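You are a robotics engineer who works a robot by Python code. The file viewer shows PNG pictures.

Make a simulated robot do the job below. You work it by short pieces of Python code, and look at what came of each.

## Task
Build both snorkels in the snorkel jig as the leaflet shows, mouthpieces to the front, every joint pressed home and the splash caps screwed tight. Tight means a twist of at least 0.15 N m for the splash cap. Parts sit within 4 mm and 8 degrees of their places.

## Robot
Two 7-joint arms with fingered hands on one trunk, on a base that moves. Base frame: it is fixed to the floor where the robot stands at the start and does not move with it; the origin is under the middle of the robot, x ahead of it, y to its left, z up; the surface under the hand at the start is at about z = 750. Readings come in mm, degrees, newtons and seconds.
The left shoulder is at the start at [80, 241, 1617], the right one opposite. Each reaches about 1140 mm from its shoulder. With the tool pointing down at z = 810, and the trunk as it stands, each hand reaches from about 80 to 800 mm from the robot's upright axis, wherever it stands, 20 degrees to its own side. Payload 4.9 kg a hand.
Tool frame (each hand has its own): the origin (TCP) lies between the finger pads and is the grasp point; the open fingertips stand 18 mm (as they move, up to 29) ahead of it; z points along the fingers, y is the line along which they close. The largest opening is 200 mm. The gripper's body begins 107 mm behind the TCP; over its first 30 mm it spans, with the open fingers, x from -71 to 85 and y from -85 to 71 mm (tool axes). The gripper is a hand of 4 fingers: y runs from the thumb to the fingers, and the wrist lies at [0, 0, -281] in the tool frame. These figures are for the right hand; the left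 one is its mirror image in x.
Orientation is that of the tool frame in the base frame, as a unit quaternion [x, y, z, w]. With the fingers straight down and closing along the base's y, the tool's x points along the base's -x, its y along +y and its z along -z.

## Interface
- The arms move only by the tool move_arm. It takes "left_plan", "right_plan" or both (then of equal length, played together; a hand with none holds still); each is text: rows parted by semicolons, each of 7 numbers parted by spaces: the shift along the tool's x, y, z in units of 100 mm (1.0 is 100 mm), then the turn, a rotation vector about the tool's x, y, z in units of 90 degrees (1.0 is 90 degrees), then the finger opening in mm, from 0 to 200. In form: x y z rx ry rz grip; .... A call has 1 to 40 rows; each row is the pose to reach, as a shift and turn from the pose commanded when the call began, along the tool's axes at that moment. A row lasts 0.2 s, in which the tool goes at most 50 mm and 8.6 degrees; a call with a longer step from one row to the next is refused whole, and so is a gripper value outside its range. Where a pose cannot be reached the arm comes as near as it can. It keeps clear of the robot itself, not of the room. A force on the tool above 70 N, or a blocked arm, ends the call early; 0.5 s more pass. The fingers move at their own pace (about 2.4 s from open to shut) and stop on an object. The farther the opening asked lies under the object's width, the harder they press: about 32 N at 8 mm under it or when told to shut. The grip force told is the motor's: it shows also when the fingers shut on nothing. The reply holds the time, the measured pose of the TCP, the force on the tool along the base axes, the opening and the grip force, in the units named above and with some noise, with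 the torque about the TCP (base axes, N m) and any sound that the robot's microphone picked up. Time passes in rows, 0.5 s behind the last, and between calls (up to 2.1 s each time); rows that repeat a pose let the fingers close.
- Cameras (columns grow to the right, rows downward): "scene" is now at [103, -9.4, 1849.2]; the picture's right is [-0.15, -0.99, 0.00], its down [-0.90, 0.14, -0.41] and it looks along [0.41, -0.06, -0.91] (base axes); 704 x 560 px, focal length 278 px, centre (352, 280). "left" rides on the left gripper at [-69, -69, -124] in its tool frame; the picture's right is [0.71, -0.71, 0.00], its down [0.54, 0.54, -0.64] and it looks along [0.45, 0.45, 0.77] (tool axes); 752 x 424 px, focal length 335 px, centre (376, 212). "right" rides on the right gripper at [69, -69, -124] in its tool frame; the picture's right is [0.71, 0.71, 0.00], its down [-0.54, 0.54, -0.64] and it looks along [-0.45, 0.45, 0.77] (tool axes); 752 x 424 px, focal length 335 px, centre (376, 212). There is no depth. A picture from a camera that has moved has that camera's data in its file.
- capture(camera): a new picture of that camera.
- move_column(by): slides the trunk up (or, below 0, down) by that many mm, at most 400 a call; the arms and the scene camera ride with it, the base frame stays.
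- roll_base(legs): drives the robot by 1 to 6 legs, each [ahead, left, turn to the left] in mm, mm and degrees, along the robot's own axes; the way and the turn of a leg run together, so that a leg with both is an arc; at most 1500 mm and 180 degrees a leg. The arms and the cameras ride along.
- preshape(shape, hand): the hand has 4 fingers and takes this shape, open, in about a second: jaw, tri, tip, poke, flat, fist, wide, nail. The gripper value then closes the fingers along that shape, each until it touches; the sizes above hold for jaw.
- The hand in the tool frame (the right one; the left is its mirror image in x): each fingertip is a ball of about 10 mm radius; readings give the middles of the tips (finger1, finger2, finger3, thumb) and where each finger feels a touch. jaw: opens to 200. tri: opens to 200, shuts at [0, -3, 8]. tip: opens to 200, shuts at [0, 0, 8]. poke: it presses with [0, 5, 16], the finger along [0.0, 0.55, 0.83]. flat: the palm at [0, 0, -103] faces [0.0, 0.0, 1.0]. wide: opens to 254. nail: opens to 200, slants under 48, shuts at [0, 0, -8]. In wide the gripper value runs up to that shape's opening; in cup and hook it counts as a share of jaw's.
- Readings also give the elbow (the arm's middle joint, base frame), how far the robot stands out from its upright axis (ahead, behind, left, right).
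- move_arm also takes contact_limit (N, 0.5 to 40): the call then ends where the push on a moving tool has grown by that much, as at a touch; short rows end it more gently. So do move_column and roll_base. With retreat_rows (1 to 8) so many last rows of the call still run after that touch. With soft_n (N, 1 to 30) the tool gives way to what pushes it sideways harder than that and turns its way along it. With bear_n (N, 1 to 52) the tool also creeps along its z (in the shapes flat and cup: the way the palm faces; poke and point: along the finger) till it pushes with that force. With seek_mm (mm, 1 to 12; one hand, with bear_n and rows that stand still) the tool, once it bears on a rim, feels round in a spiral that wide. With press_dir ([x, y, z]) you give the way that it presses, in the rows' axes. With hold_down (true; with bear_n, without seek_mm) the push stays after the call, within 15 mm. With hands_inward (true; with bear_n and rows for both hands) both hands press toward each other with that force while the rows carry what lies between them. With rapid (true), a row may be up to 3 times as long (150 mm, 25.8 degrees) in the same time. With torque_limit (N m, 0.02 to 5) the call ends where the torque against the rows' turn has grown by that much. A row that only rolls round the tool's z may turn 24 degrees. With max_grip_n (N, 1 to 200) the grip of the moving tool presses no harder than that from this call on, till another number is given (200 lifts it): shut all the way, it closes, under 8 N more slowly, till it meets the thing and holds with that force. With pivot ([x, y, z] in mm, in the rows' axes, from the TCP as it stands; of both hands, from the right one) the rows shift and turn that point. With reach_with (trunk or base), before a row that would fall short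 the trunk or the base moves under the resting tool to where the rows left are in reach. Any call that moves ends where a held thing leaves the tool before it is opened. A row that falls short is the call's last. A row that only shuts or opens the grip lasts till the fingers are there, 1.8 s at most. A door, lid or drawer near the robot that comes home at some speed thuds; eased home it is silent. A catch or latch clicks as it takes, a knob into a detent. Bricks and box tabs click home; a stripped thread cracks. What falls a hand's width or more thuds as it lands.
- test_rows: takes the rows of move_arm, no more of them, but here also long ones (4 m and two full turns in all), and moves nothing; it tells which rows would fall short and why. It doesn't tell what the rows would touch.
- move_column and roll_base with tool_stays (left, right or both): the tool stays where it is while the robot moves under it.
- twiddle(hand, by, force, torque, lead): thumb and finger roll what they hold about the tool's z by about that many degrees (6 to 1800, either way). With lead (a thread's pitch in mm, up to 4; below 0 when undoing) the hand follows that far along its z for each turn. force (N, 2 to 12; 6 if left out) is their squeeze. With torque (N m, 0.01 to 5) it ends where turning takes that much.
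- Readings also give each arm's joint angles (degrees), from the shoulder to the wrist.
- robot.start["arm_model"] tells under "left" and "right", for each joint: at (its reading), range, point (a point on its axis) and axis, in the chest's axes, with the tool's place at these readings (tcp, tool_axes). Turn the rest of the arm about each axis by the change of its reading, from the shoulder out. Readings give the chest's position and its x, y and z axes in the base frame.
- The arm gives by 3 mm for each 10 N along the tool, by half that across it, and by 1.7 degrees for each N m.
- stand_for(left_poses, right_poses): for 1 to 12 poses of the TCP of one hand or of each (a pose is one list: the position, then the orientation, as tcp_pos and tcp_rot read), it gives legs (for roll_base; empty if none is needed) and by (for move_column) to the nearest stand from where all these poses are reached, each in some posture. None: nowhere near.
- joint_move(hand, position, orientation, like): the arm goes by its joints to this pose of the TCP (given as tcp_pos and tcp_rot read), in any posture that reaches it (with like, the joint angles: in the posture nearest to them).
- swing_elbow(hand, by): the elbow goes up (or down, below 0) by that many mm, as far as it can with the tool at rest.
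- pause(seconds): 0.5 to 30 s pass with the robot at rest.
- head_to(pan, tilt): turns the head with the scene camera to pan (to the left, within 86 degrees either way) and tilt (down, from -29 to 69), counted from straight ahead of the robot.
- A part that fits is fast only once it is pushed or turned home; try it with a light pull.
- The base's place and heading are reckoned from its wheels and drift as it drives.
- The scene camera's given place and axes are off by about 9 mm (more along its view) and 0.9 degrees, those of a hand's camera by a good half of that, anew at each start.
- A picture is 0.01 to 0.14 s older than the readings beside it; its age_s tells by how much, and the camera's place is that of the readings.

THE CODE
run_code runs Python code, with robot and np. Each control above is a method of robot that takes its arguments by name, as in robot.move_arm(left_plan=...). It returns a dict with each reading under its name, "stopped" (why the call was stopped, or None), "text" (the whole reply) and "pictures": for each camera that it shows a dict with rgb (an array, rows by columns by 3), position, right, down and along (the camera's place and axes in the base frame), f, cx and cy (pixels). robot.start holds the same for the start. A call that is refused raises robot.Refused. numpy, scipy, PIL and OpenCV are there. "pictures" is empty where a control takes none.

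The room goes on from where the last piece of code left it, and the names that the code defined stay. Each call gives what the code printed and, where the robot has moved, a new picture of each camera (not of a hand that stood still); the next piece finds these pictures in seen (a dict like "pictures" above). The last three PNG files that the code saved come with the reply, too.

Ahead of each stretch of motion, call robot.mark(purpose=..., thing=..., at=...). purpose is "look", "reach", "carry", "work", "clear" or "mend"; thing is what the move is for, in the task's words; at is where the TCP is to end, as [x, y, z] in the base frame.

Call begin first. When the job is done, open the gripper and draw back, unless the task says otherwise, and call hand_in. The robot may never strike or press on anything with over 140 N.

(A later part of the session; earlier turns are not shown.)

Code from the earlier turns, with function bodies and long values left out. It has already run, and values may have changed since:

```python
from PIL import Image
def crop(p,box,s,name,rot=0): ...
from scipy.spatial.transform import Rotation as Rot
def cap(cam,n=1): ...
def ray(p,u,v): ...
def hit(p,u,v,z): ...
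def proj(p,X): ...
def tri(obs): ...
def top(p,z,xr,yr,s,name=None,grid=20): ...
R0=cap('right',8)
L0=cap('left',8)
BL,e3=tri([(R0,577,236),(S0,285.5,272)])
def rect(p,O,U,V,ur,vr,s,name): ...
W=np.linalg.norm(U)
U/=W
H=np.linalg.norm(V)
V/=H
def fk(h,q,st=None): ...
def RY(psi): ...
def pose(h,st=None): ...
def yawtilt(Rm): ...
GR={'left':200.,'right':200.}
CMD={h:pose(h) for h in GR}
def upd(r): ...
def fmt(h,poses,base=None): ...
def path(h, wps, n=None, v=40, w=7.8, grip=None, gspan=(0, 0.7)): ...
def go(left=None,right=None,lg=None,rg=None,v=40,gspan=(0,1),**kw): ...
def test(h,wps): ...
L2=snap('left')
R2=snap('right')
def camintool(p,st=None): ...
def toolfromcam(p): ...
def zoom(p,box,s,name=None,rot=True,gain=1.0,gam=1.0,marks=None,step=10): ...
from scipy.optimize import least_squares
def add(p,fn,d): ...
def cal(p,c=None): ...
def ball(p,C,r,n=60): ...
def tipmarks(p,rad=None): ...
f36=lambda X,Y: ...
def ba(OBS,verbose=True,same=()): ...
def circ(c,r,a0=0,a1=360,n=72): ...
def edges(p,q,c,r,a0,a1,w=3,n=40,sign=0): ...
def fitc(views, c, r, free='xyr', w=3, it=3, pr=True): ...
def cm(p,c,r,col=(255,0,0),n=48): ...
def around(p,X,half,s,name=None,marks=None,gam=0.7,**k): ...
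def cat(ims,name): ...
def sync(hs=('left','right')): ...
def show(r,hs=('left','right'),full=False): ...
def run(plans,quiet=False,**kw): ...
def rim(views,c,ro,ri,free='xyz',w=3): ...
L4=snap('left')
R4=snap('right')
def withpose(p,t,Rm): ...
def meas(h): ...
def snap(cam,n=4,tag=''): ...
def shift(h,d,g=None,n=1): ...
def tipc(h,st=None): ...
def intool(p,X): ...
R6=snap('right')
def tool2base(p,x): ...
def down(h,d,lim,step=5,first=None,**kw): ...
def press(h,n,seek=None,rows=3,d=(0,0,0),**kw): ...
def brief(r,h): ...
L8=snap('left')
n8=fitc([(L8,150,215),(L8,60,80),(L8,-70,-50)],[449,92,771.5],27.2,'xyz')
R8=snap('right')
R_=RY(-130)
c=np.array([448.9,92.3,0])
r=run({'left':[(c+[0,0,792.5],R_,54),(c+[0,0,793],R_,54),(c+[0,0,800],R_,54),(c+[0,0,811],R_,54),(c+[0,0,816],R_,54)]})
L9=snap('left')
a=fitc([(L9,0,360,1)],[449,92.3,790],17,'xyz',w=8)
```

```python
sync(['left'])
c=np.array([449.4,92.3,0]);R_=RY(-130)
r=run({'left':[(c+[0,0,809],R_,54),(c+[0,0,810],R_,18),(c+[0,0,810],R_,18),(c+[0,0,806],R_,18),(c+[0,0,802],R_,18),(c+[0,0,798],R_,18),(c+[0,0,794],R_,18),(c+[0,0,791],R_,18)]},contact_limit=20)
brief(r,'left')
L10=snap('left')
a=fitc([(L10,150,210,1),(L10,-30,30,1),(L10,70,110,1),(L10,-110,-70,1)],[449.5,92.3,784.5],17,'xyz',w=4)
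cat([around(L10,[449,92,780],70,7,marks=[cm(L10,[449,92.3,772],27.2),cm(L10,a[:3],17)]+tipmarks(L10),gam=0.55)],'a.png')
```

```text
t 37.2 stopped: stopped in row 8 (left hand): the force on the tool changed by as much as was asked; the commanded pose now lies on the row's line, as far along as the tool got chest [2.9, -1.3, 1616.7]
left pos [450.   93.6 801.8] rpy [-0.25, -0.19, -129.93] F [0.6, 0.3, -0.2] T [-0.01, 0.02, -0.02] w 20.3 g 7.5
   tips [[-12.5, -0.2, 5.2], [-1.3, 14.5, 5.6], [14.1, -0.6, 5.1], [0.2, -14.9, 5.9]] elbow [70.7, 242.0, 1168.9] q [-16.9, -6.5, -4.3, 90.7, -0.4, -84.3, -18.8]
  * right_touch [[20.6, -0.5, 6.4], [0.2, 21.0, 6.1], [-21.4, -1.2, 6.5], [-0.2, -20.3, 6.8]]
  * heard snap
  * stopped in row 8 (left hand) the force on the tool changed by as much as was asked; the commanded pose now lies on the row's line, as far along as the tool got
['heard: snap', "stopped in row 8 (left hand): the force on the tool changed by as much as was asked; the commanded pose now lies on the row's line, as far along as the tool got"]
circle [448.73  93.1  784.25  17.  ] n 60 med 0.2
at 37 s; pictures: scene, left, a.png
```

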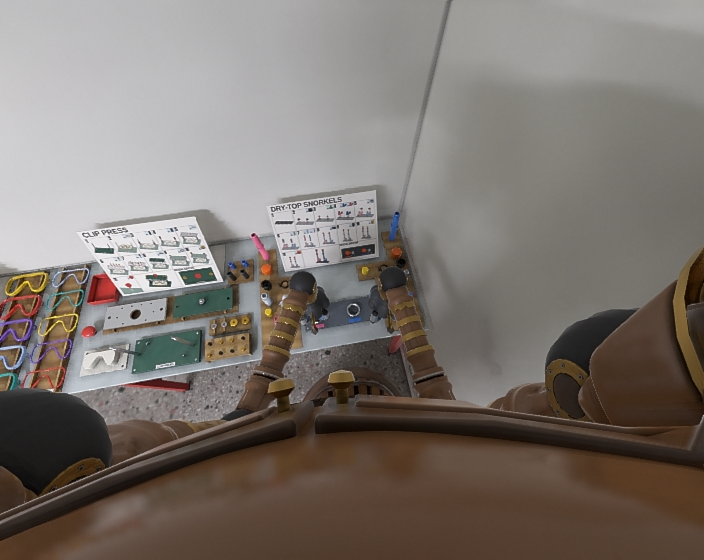

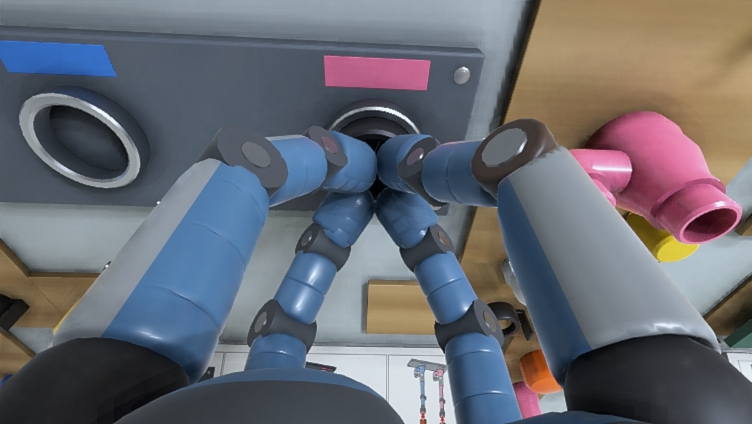

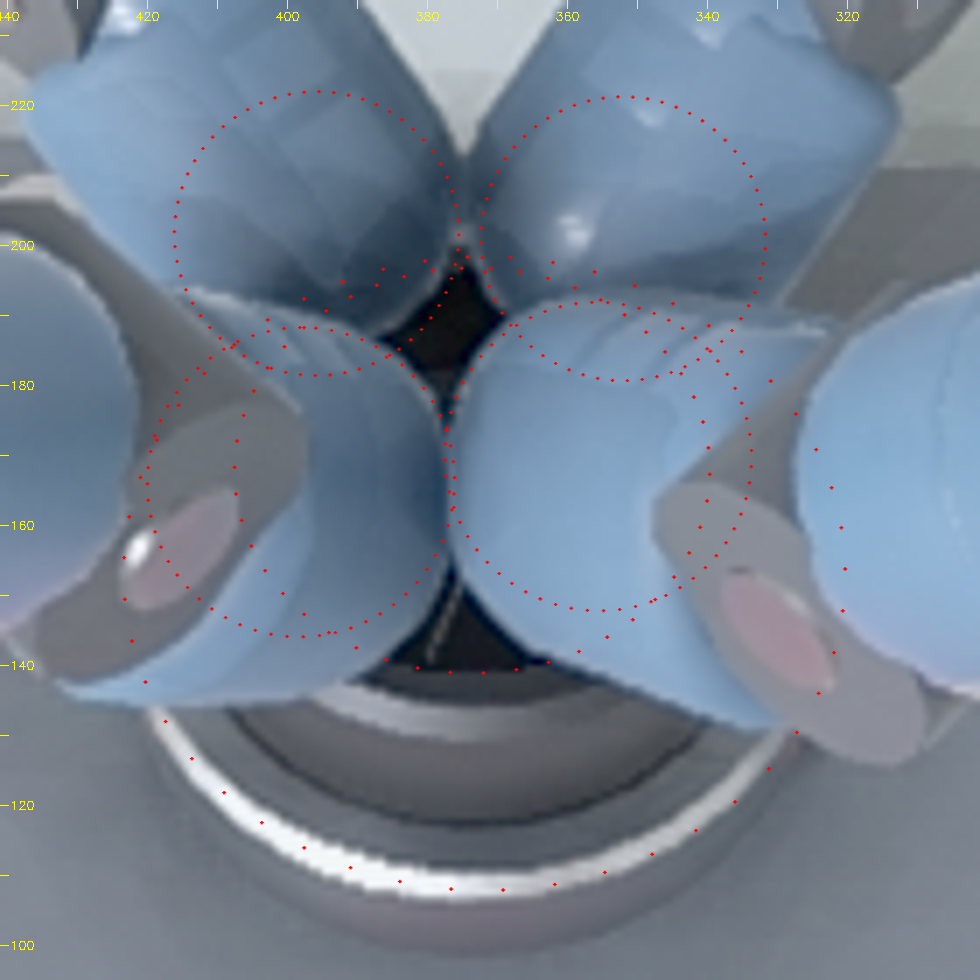

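```python
g=hit(cal(L4),484,180,755);print(g)
vl=fitc([(L4,0,100),(L4,-140,-60),(L2,110,250),(L0,0,360)],g,15,'xyzr',w=5)
g=hit(cal(R4),220,187,755);print(g)
vr=fitc([(R4,0,130),(R2,110,250),(R6,150,260)],[398,-297,755],15,'xyzr',w=8)
def axis(p,c,zs,col=(0,255,255)): return (proj(cal(p),np.array([[c[0],c[1],z] for z in zs])),col,2)
cat([around(p,vl[:3]+[0,0,8],40,6,marks=[cm(p,vl[:3],vl[3]),axis(p,vl,[755,760,765,770,775,780])]) for p in(L4,L0,L2)],'a.png')
cat([around(p,vr[:3]+[0,0,8],40,6,marks=[cm(p,vr[:3],vr[3]),axis(p,vr,[755,760,765,770,775,780])]) for p in(R4,R2,R6)],'b.png')
rect(R0,BL,U,V,(W*0.45,W*0.82),(H*0.62,H*0.92),9,'c.png');
```

```text
[367.37529964 277.66383768 755.        ]
circle [365.41 276.5  756.76  14.67] n 148 med 0.3
[ 399.26650571 -300.52079865  755.        ]
circle [ 395.79 -297.31  756.32   15.38] n 110 med 0.54
at 37 s; pictures: a.png, b.png, c.png
```

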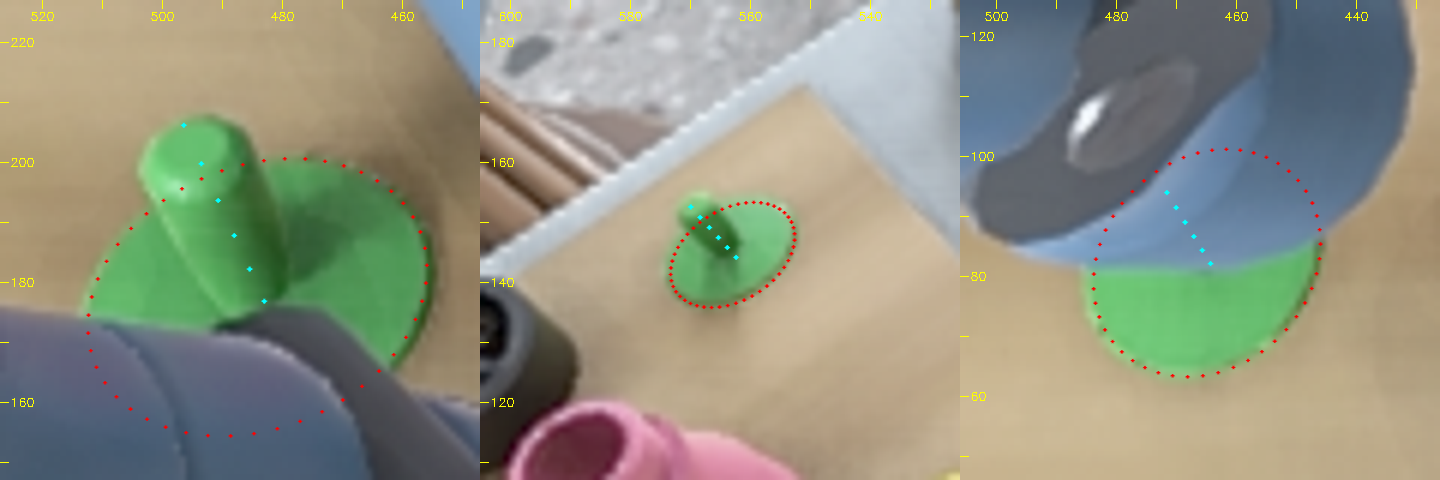

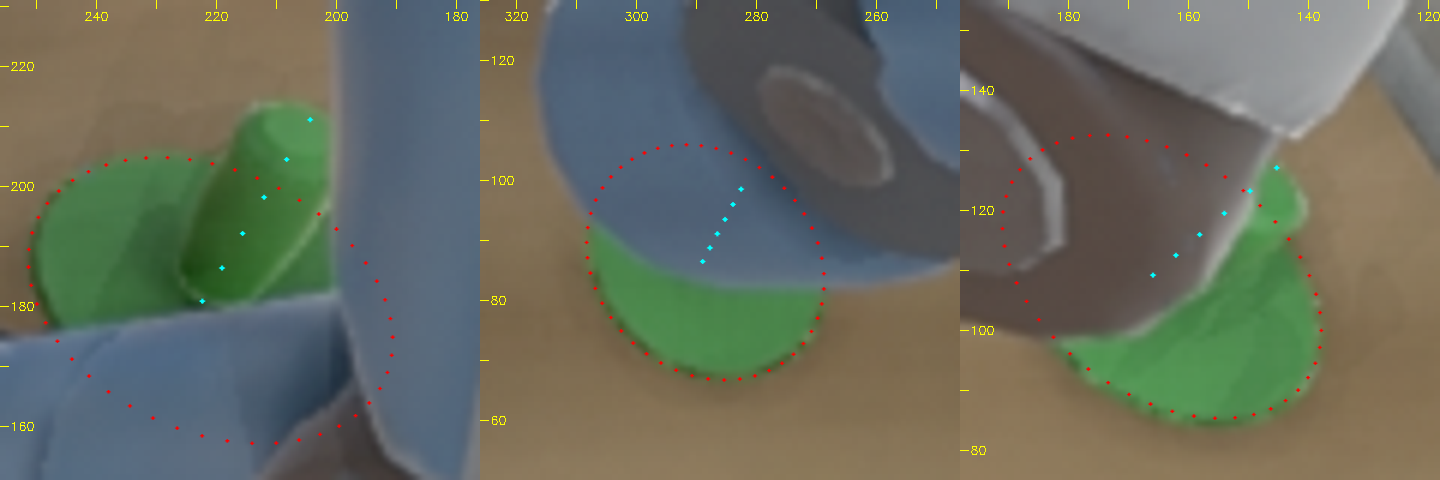

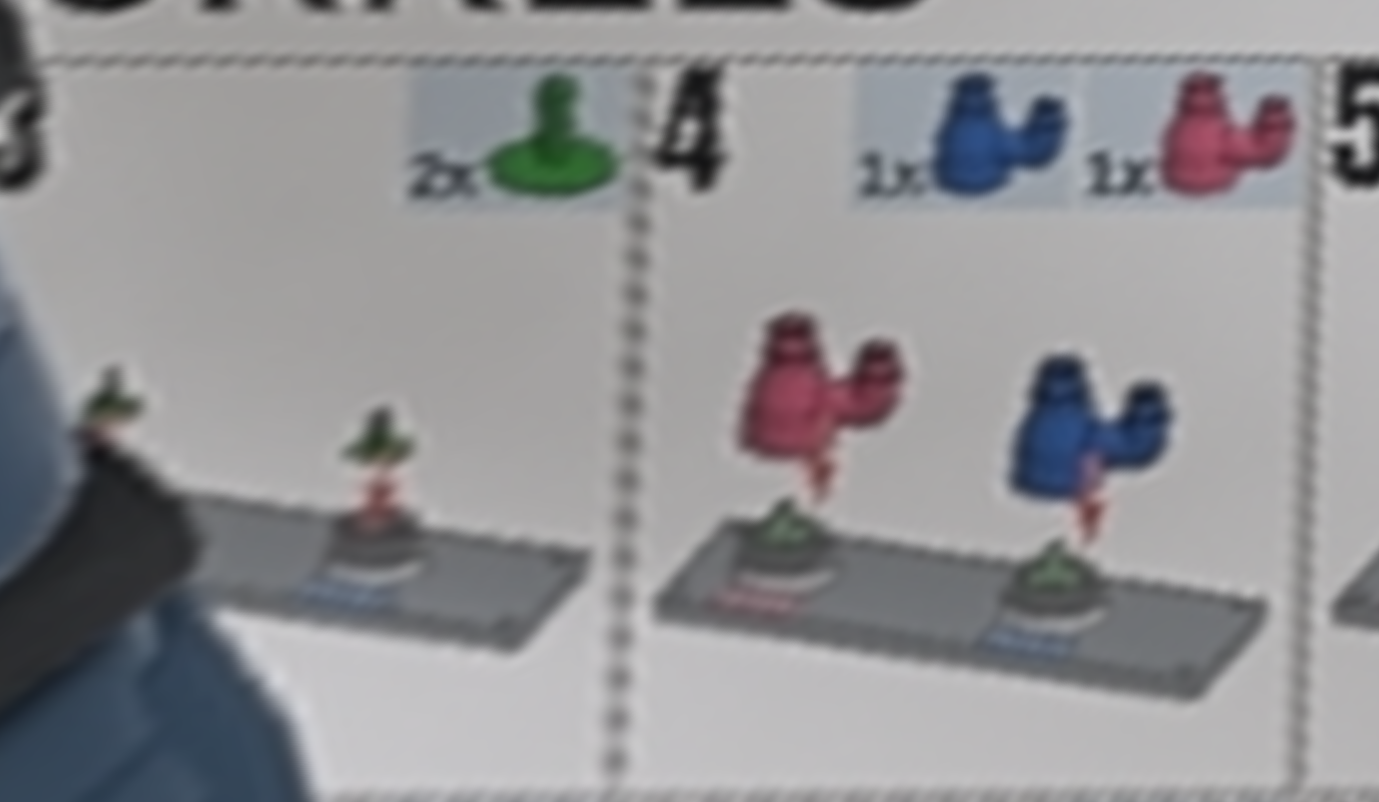

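```python
sync()
robot.mark(purpose='carry',thing='purge cap',at=[455.7,-57.8,815])
r=go(left=[((447,95,835),-130),((395,170,880),-140),((365.5,276.5,880),-150)],right=[((430,-140,835),-50),((452,-75,828),-48),((455.7,-57.8,815),-48)],lg=60)
robot.mark(purpose='reach',thing='valve',at=[365.5,276.5,880])
r=upd(robot.preshape(shape='tip',hand='left'));GR['left']=200.;show(r)
R11=snap('right');L11=snap('left')
n11=fitc([(R11,125,245,1)],[455.7,-57.8,771],21.0,'xy')
print(intool(R11,n11))
cat([around(R11,[456,-58,780],70,6,marks=[cm(R11,n11[:3],21)])],'a.png')
```

```text
left err [-1.4 -1.4 -2.5]
right err [ 0.4  1.3 -0.8]
t 39.9 stopped: None chest [3.3, 1.3, 1616.1]
left pos [364.1 275.1 877.5] rpy [0.33, 0.36, -150.05] F [-0.5, 0.1, 0.5] T [-0.01, -0.02, 0.0] w 60.3 g 0.1
   tips [[-38.6, 0.0, 8.0], [-0.3, 40.3, 7.7], [40.6, -0.3, 7.8], [-0.2, -40.5, 7.8]] elbow [-54.9, 286.2, 1191.5] q [-14.4, -23.4, 13.9, 114.3, 5.6, -90.9, -58.3]
right pos [456.1 -56.5 814.2] rpy [0.1, 0.23, -47.93] F [-0.1, 0.4, -0.5] T [-0.01, 0.02, 0.02] w 40.1 g 20.3
   tips [[26.2, -1.3, 6.4], [-0.2, 27.4, 7.0], [-26.5, -0.9, 7.4], [-0.4, -27.0, 7.6]] elbow [82.4, -228.6, 1168.0] q [-1.4, -4.5, -22.5, 89.9, -1.5, -85.7, -18.1]
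  * right_touch [[21.1, -0.1, 7.1], [0.1, 21.5, 6.2], [-20.9, -1.0, 5.8], [-0.5, -21.0, 6.1]]
t 40.8 stopped: None chest [3.2, 1.3, 1616.1]
left pos [364.  275.1 877.7] rpy [0.34, 0.37, -150.04] F [0.1, 0.9, -0.6] T [0.01, 0.02, 0.01] w 192.1 g 0.0
   tips [[-143.0, -0.2, -9.8], [-0.4, 108.2, 9.1], [143.5, -0.5, -11.4], [0.1, -109.4, 9.0]] elbow [-54.9, 286.2, 1191.5] q [-14.4, -23.4, 13.9, 114.3, 5.6, -90.9, -58.3]
right pos [456.  -56.5 814.2] rpy [0.1, 0.23, -47.93] F [0.2, -0.3, -0.9] T [0.02, -0.01, 0.02] w 40.1 g 20.3
   tips [[26.7, -0.2, 6.5], [-0.2, 27.4, 7.0], [-26.5, -0.9, 7.4], [-0.4, -27.0, 7.6]] elbow [82.4, -228.6, 1168.0] q [-1.4, -4.5, -22.5, 89.9, -1.5, -85.7, -18.1]
  * right_touch [[20.9, -0.3, 7.3], [-0.1, 21.4, 6.3], [-19.4, -1.3, 6.6], [-0.3, -21.3, 5.9]]
circle [455.81 -57.08 771.    21.  ] n 33 med 0.19
[-0.45 -0.64 43.22]
at 41 s; pictures: scene, right, left, a.png
```

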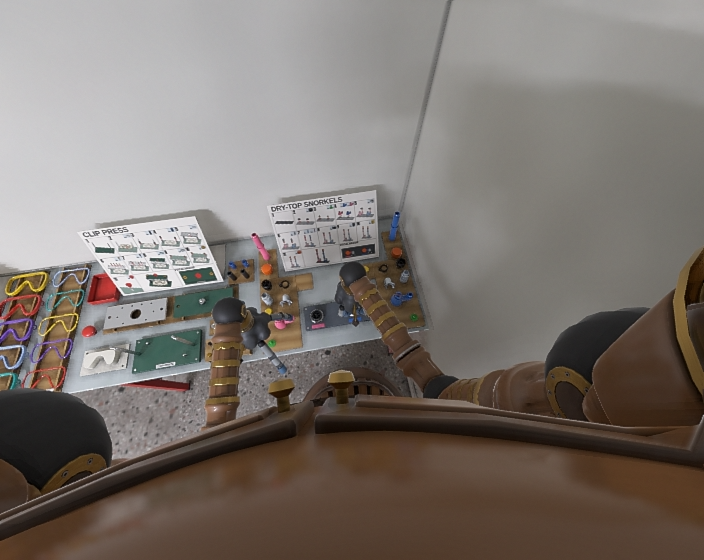

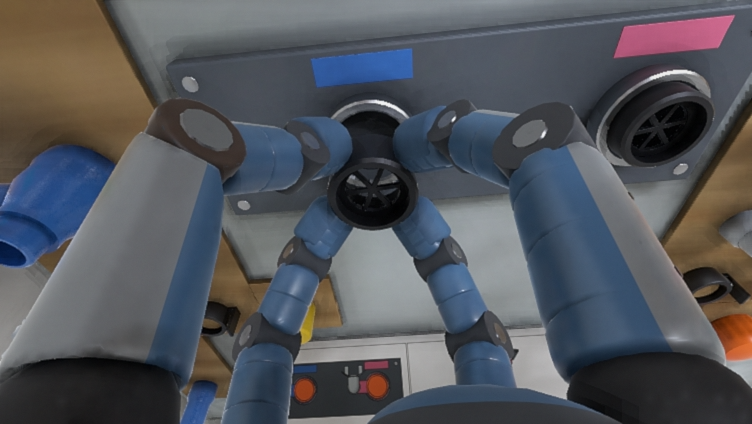

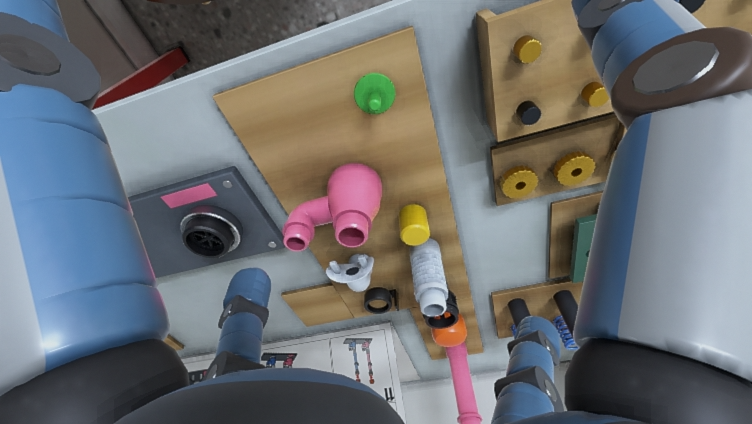

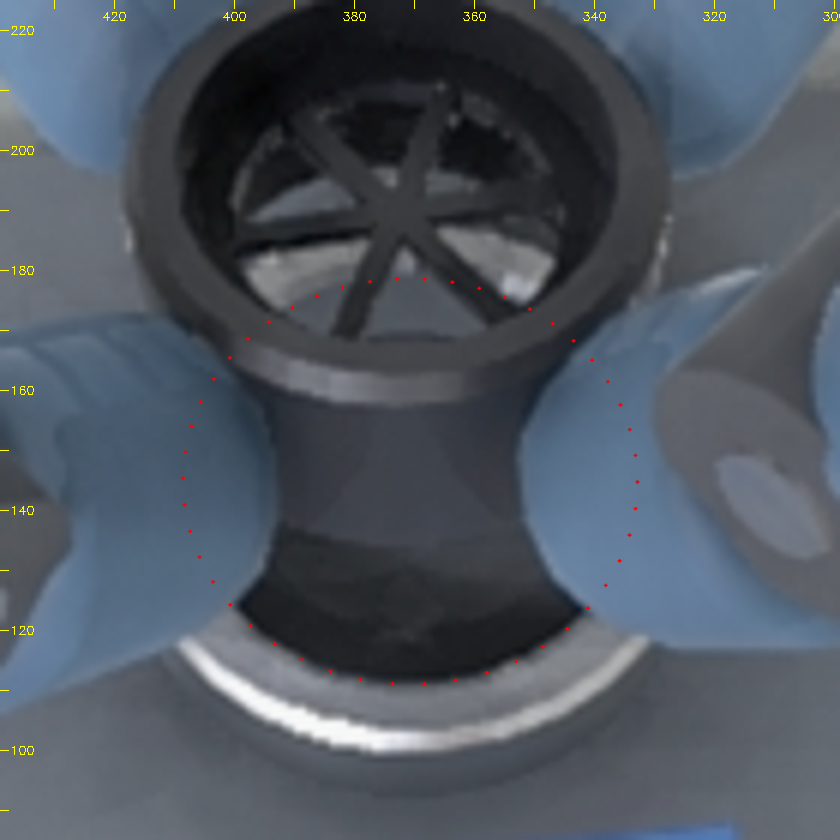

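```python
robot.mark(purpose='carry',thing='purge cap',at=[455.8,-57.2,792])
r=down('right',(-0.2,-0.6,-29),9)
R12=snap('right')
cat([around(R12,[456,-58,780],70,6,marks=[cm(R12,[455.8,-57.2,772],26.6)],gam=0.55)],'a.png')
```

```text
t 42.8 stopped: stopped in row 6 (right hand): the force on the tool changed by as much as was asked; the commanded pose now lies on the row's line, as far along as the tool got chest [3.6, 1.3, 1616.0]
right pos [455.2 -57.3 792.1] rpy [-0.06, 0.26, -47.97] F [-0.3, -0.1, -0.8] T [-0.02, -0.02, 0.0] w 40.2 g 19.8
   tips [[27.7, -1.7, 7.3], [-0.2, 27.4, 7.0], [-26.5, -0.9, 7.4], [-0.2, -28.6, 7.6]] elbow [88.7, -223.2, 1168.3] q [-1.5, -4.1, -22.4, 86.4, -1.3, -82.6, -18.0]
  * right_touch [[20.9, -1.5, 6.7], [0.0, 20.3, 5.8], [-20.3, -1.2, 6.3], [0.7, -20.9, 6.0]]
  * stopped in row 6 (right hand) the force on the tool changed by as much as was asked; the commanded pose now lies on the row's line, as far along as the tool got
at 43 s; pictures: scene, right, left, a.png
```

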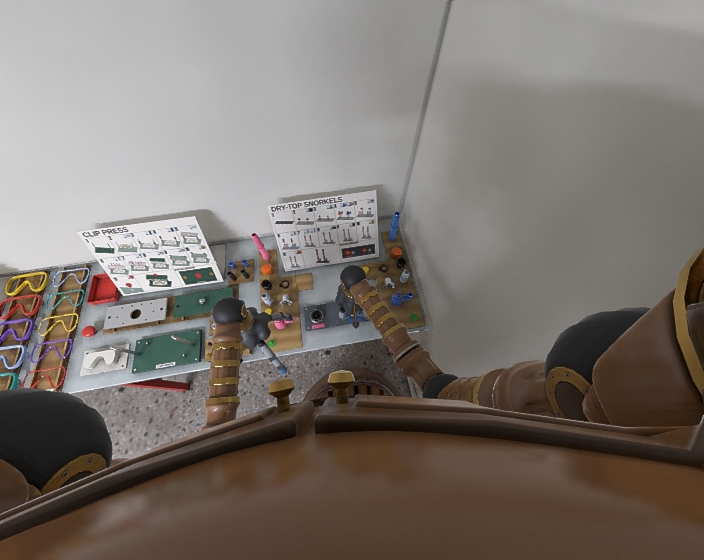

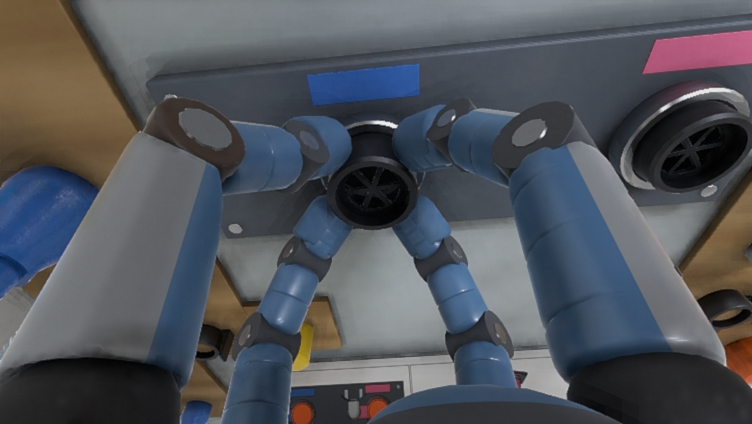

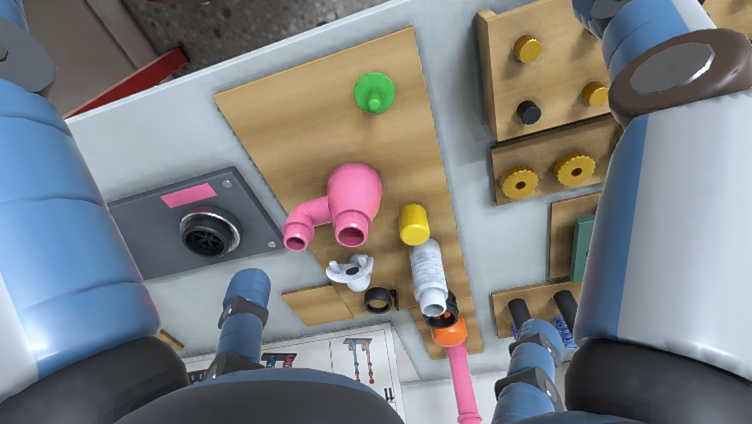

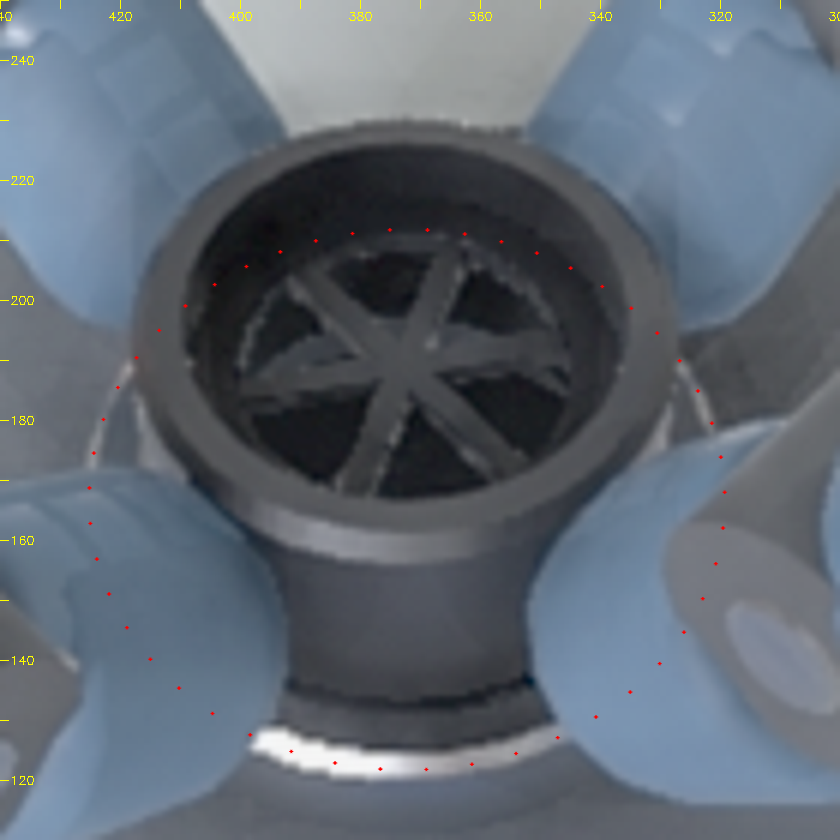

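```python
robot.mark(purpose='work',thing='purge cap',at=[455.6,-57.3,809])
c=np.array([455.6,-57.3,0]);R_=RY(-48)
r=run({'right':[(c+[0,0,792.3],R_,52),(c+[0,0,794],R_,52),(c+[0,0,802],R_,52),(c+[0,0,809],R_,52)]})
R13=snap('right')
a=fitc([(R13,0,360,1)],[455.6,-57.3,784.5],17,'xyz',w=5)
cat([around(R13,[456,-58,780],70,6,marks=[cm(R13,[455.8,-57.2,772],26.6),cm(R13,a[:3],17)],gam=0.55)],'a.png')
```

```text
right err [-0.2  0.3 -1.2]
t 44.0 stopped: None chest [3.1, 1.3, 1616.0]
right pos [455.4 -57.  807.8] rpy [0.18, -0.19, -48.0] F [-0.2, -0.5, -0.6] T [0.03, -0.04, 0.03] w 51.6 g 0.1
   tips [[33.9, -0.4, 7.5], [0.0, 34.2, 7.2], [-33.7, 0.1, 7.2], [-0.5, -34.0, 8.1]] elbow [83.9, -226.4, 1168.9] q [-1.5, -4.7, -22.3, 89.1, -1.8, -84.4, -18.1]
circle [451.56 -55.82 788.74  17.  ] n 20 med 0.37
at 44 s; pictures: scene, right, a.png
```

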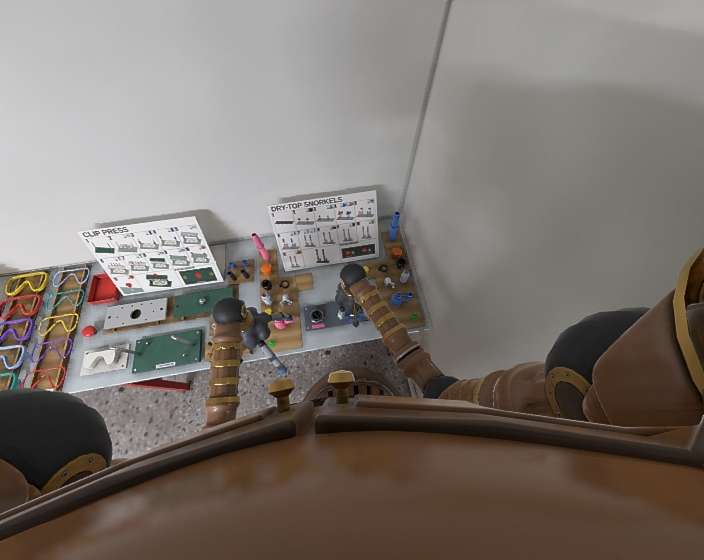

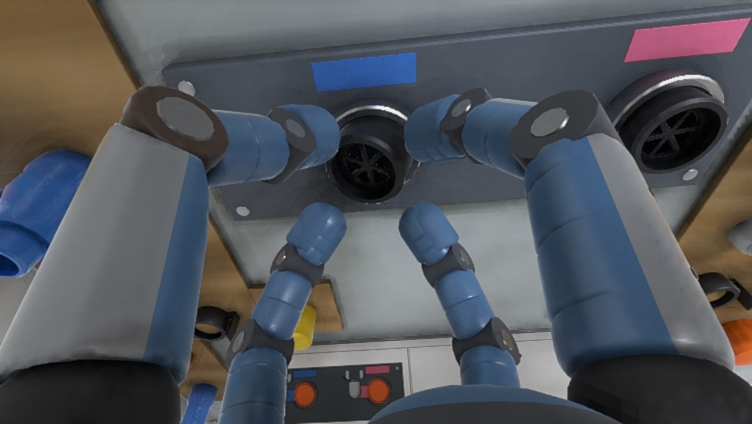

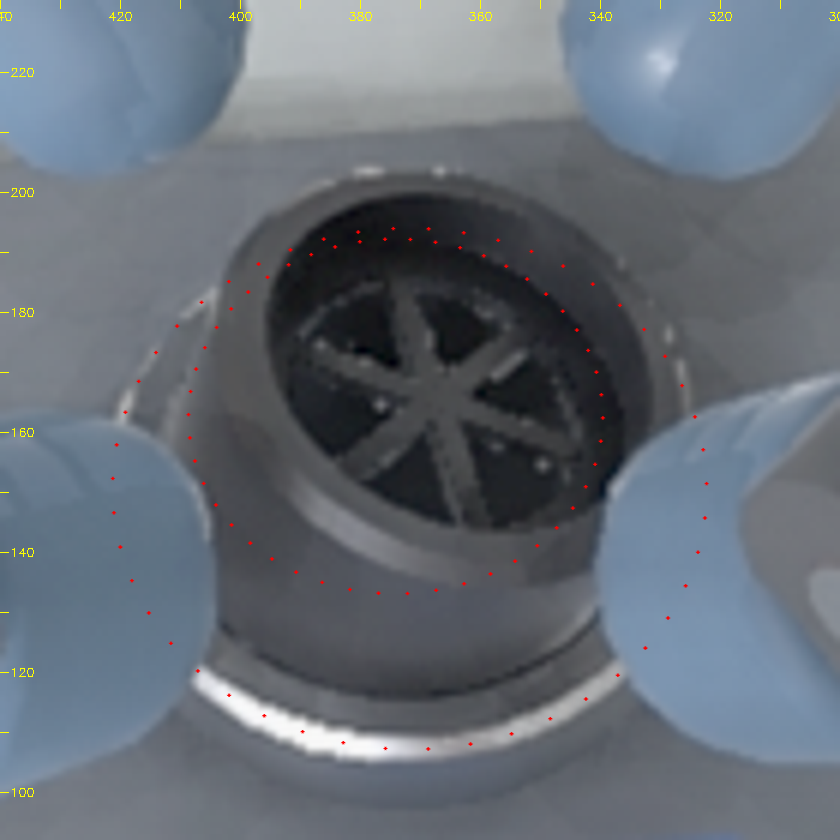

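```python
def circ3(c,r,tx,ty,n=72,dz=0,a0=0,a1=360):
    Rm=Rot.from_euler('xy',[tx,ty],degrees=True).as_matrix()
    return circ([0,0,dz],r,a0,a1,n)@Rm.T+np.array(c[:3])
from scipy.spatial import cKDTree
def fit3(p,pts,x0,r):
    q=cal(p)
    def res(x):
        uv=proj(q,circ3(x[:3],r,x[3],x[4],n=2000));return cKDTree(uv).query(pts)[0]
    s=least_squares(res,x0,diff_step=None,x_scale=[1,1,1,3,3],jac='3-point');return s.x,np.round(s.fun,2)
u,v=proj(cal(R13),[456,-58,780]);x1,y1=int(u+70),int(v+70)
pts=np.array([(x1-X/6,y1-Y/6) for X,Y in[(267,320),(290,245),(350,203),(420,193),(500,207),(580,255),(635,330),(655,410),(520,534),(440,520),(370,490),(300,420)]])
x,e=fit3(R13,pts,[456,-62,789,14,0],17);print(np.round(x,1),e)
q=cal(R13)
cat([around(R13,[456,-58,780],70,7,marks=[(proj(q,circ3(x,17,x[3],x[4])),(255,0,0),1.2),(proj(q,circ3(x,21,x[3],x[4],dz=-22)),(0,255,0),1.2),cm(R13,[455.8,-57.2,772],22,(0,255,255))],gam=0.5)],'a.png')
B=circ3(x,21,x[3],x[4],dz=-22,n=12);print(np.round(np.c_[B,np.linalg.norm(B[:,:2]-[455.8,-57.2],axis=1)],1))
print(np.round(circ3(x,19,x[3],x[4],n=12),1))
```

```text
[455.4 -61.8 790.3  18.3   1.8] [0.06 0.15 0.12 0.26 0.22 0.27 0.26 0.03 0.24 0.35 0.16 0.03]
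[[475.7 -54.9 768.8  20.1]
 [473.  -44.9 772.2  21.2]
 [465.4 -37.6 774.8  21.8]
 [455.  -34.9 776.   22.3]
 [444.4 -37.6 775.5  22.6]
 [436.7 -44.9 773.3  22.7]
 [433.8 -54.9 770.1  22.2]
 [436.5 -64.9 766.7  20.8]
 [444.1 -72.2 764.1  19. ]
 [454.5 -74.8 762.9  17.7]
 [465.1 -72.2 763.4  17.6]
 [472.8 -64.9 765.6  18.7]]
[[474.4 -61.8 789.7]
 [471.9 -52.8 792.8]
 [465.1 -46.2 795.2]
 [455.6 -43.8 796.3]
 [446.1 -46.2 795.8]
 [439.1 -52.8 793.8]
 [436.4 -61.8 790.9]
 [438.9 -70.8 787.9]
 [445.7 -77.4 785.5]
 [455.2 -79.8 784.4]
 [464.7 -77.4 784.9]
 [471.8 -70.8 786.8]]
at 44 s; pictures: a.png
```

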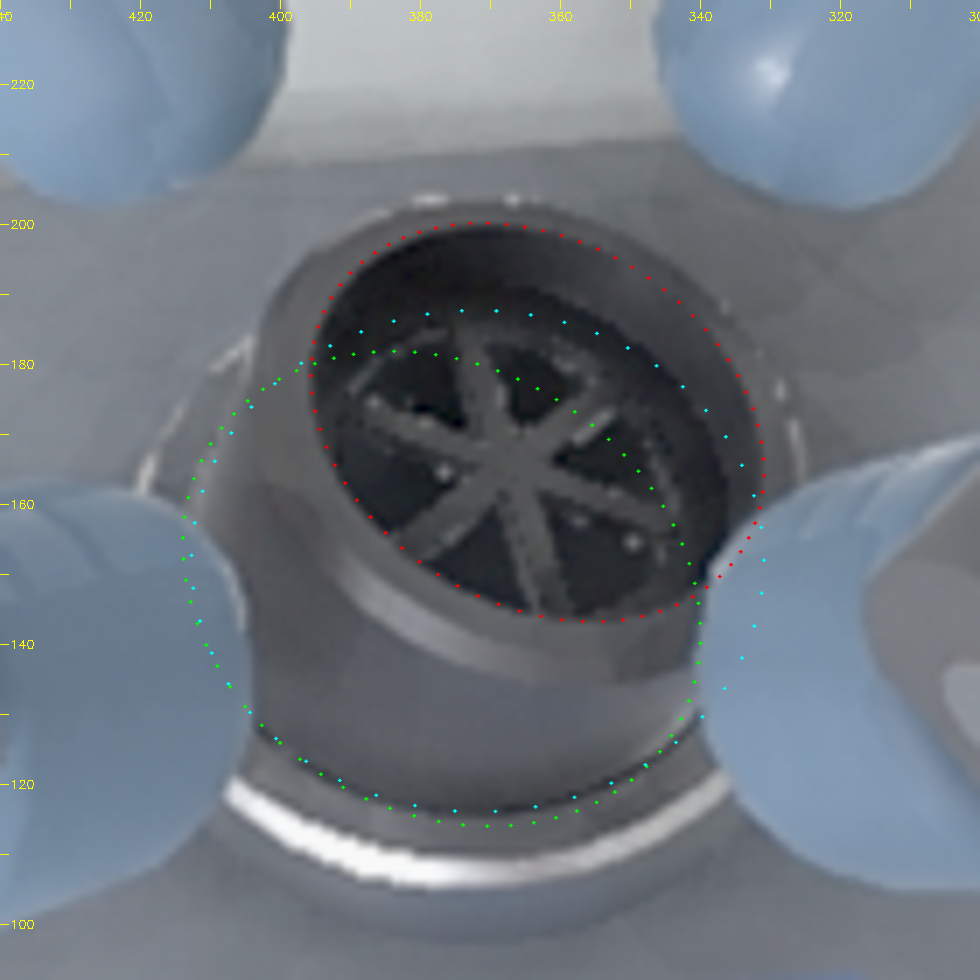

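```python
robot.mark(purpose='mend',thing='purge cap',at=[455.6,-59.5,812])
c=np.array([455.6,-59.5,0]);R_=RY(-48)
r=run({'right':[(np.array([455.6,-58,817]),R_,52),(c+[0,0,823],R_,52),(c+[0,0,823],R_,14),(c+[0,0,823],R_,14)]},max_grip_n=10)
r=down('right',(0,0,-15),2,step=1.5)
R14=snap('right')
cat([around(R14,[456,-58,785],70,6,marks=[cm(R14,[455.8,-57.2,772],26.6)],gam=0.55)],'a.png')
```

```text
right err [ 0.7 -1.3 -1.4]
t 46.9 stopped: None chest [3.2, 1.3, 1616.1]
right pos [456.3 -60.8 821.6] rpy [0.22, -0.13, -48.01] F [-0.3, 0.7, -0.4] T [0.01, -0.01, 0.02] w 16.4 g 9.8
   tips [[15.0, 0.4, 5.3], [-0.4, 13.8, 6.2], [-15.0, 0.1, 6.8], [0.0, -15.3, 6.9]] elbow [76.9, -224.5, 1166.8] q [-1.4, -5.2, -22.0, 91.7, -2.0, -86.5, -18.6]
  * left_mean force [0.33, -0.22, -0.21]
  * right_mean force [-0.02, -0.23, 0.05]
right err [ 0.6 -0.3  0.5]
t 49.3 stopped: None chest [3.2, 1.3, 1616.1]
right pos [456.2 -59.8 808.5] rpy [0.21, -0.14, -48.03] F [-0.1, 0.0, -0.4] T [-0.02, -0.02, 0.0] w 14.0 g 0.0
   tips [[16.2, 0.2, 8.2], [-0.3, 17.2, 7.2], [-16.4, -0.6, 7.7], [-0.1, -16.7, 7.5]] elbow [77.7, -223.2, 1168.3] q [-1.5, -4.8, -22.0, 89.3, -1.9, -84.5, -18.4]
at 49 s; pictures: scene, right, a.png
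```

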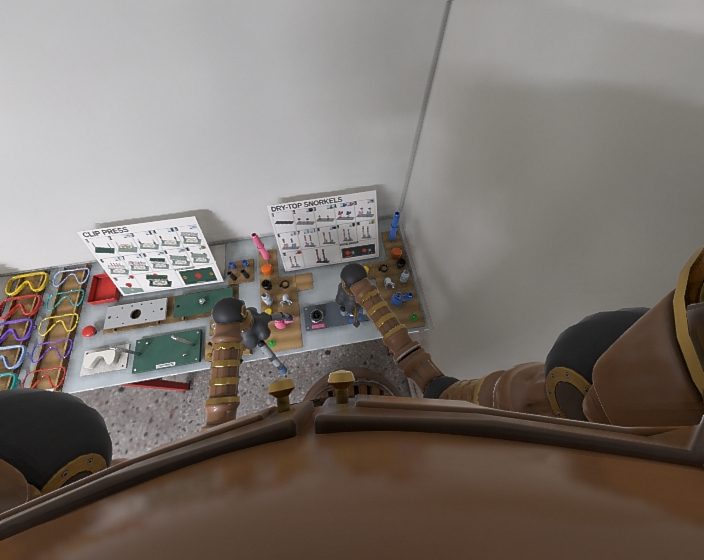

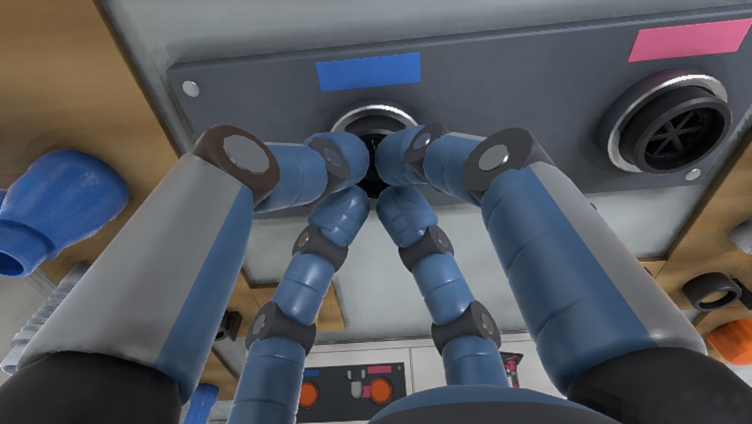

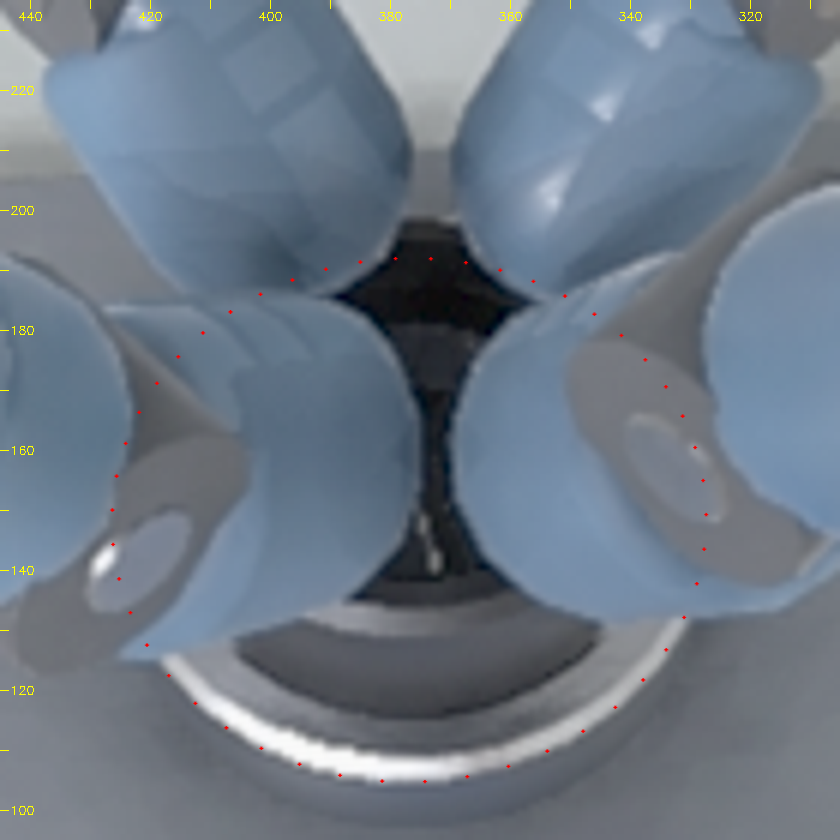

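```python
robot.mark(purpose='work',thing='purge cap',at=[455.7,-57.3,801])
r=down('right',(-0.3,2.3,-18),20,step=3.6)
brief(r,'right')
R15=snap('right')
cat([around(R15,[456,-58,785],70,6,marks=[cm(R15,[455.8,-57.2,772],26.6)],gam=0.55)],'a.png')
```

```text
t 50.9 stopped: stopped in row 5 (right hand): the force on the tool changed by as much as was asked; the commanded pose now lies on the row's line, as far along as the tool got chest [2.7, 1.4, 1616.2]
right pos [456.6 -56.2 803.4] rpy [0.15, -0.34, -48.15] F [-0.9, -0.6, 8.9] T [-0.01, -0.05, -0.05] w 13.5 g 0.0
   tips [[16.2, 0.2, 8.2], [0.1, 14.0, 6.8], [-16.3, -0.2, 6.8], [0.0, -15.7, 7.9]] elbow [83.7, -224.3, 1166.5] q [-1.9, -4.3, -22.3, 88.2, -1.8, -84.0, -17.6]
  * right_touch [[17.3, 5.9, 17.4], [-1.5, 14.0, 17.6], [-15.7, 5.2, 18.3], [-6.9, -19.3, 17.4]]
  * heard snap
  * stopped in row 5 (right hand) the force on the tool changed by as much as was asked; the commanded pose now lies on the row's line, as far along as the tool got
['heard: snap', "stopped in row 5 (right hand): the force on the tool changed by as much as was asked; the commanded pose now lies on the row's line, as far along as the tool got"]
at 51 s; pictures: scene, right, a.png
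```

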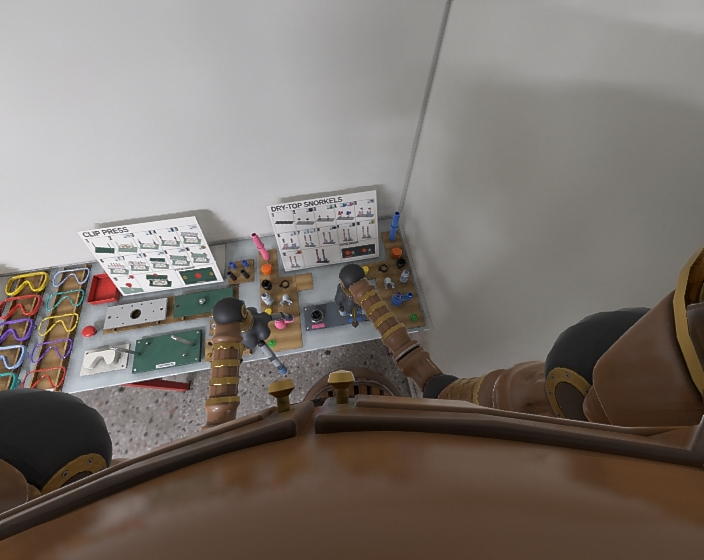

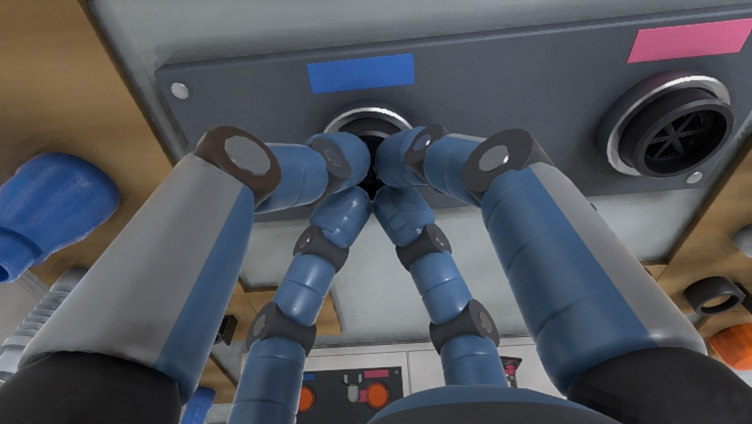

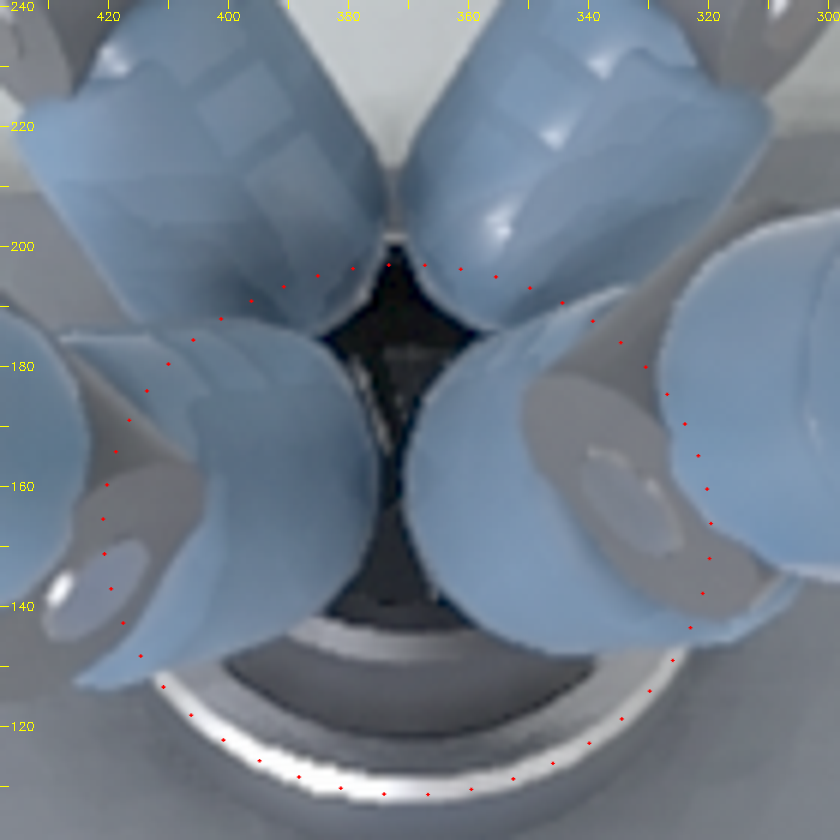

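```python
vl=fitc([(L11,0,360),(L4,0,100),(L4,-140,-60),(L0,0,360)],vl[:3],15,'xyzr',w=3)
print(tri([(cal(L11),375,102.5),(cal(L4),494.5,202.5),(cal(L0),568.7,152)]))
sp=fitc([(L9,-60,60)],[449.99,92.35,777],13.5,'zr',w=3)
sync();CMD['right']=(CMD['right'][0]-[0,0,3],CMD['right'][1])
robot.mark(purpose='reach',thing='valve',at=[365.5,276.5,812])
r=go(left=[((365.5,276.5,812),-150)],right=[((454,-60,835),-48),((425,-140,885),-25)],lg=30)
r=upd(robot.preshape(shape='tip',hand='right'));GR['right']=200.;show(r)
L16=snap('left');R16=snap('right')
```

```text
circle [365.17 276.45 756.87  14.72] n 124 med 0.27
(array([364.26652943, 276.59849179, 776.75954708]), [array([0.7, 1.8]), array([ 0.9, -2.4]), array([ 0.4, -0.1])])
circle [449.99  92.35 783.25   9.32] n 31 med 0.34
left err [-0.1  0.1  0.1]
right err [-0.3 -1.2 -0.7]
t 52.6 stopped: None chest [2.6, 1.0, 1616.4]
left pos [365.5 276.7 812.1] rpy [0.34, 0.24, -150.04] F [-0.8, 0.1, 0.8] T [0.0, 0.0, -0.03] w 105.3 g 0.0
   tips [[-145.8, 0.0, -14.4], [-0.4, 55.6, 8.2], [145.9, -0.3, -13.1], [-0.6, -69.6, 9.9]] elbow [-39.8, 281.7, 1187.1] q [-14.6, -21.7, 13.7, 104.0, 5.3, -82.4, -58.9]
right pos [ 424.8 -141.2  884.3] rpy [0.12, 0.19, -25.21] F [-0.3, -0.3, -0.2] T [-0.03, -0.01, 0.03] w 14.2 g 0.1
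   tips [[16.9, 0.1, 7.8], [0.2, 17.1, 8.6], [-17.5, -0.1, 7.6], [-0.1, -17.4, 7.6]] elbow [16.3, -233.6, 1172.3] q [-0.6, -13.1, -12.1, 107.8, -2.5, -94.9, -52.6]
t 53.8 stopped: None chest [2.9, 1.1, 1616.4]
left pos [365.3 276.9 812. ] rpy [0.34, 0.24, -150.04] F [0.0, -0.1, 0.5] T [0.01, 0.0, 0.02] w 36.3 g 3.1
   tips [[-144.2, -0.3, -13.1], [0.0, 21.5, 6.9], [144.6, 0.0, -12.2], [-0.1, -30.7, 7.2]] elbow [-39.8, 281.7, 1187.1] q [-14.6, -21.8, 13.7, 104.0, 5.3, -82.4, -58.9]
right pos [ 423.9 -142.   885.7] rpy [0.0, 0.31, -24.58] F [0.2, 0.6, -0.3] T [-0.01, 0.01, 0.0] w 190.2 g 0.0
   tips [[142.7, 0.7, -10.7], [-0.3, 107.1, 8.7], [-140.9, -0.2, -9.6], [0.2, -106.1, 9.9]] elbow [20.9, -232.9, 1171.6] q [-0.7, -13.0, -12.1, 107.8, -2.5, -95.1, -53.0]
at 54 s; pictures: scene, right, left
```

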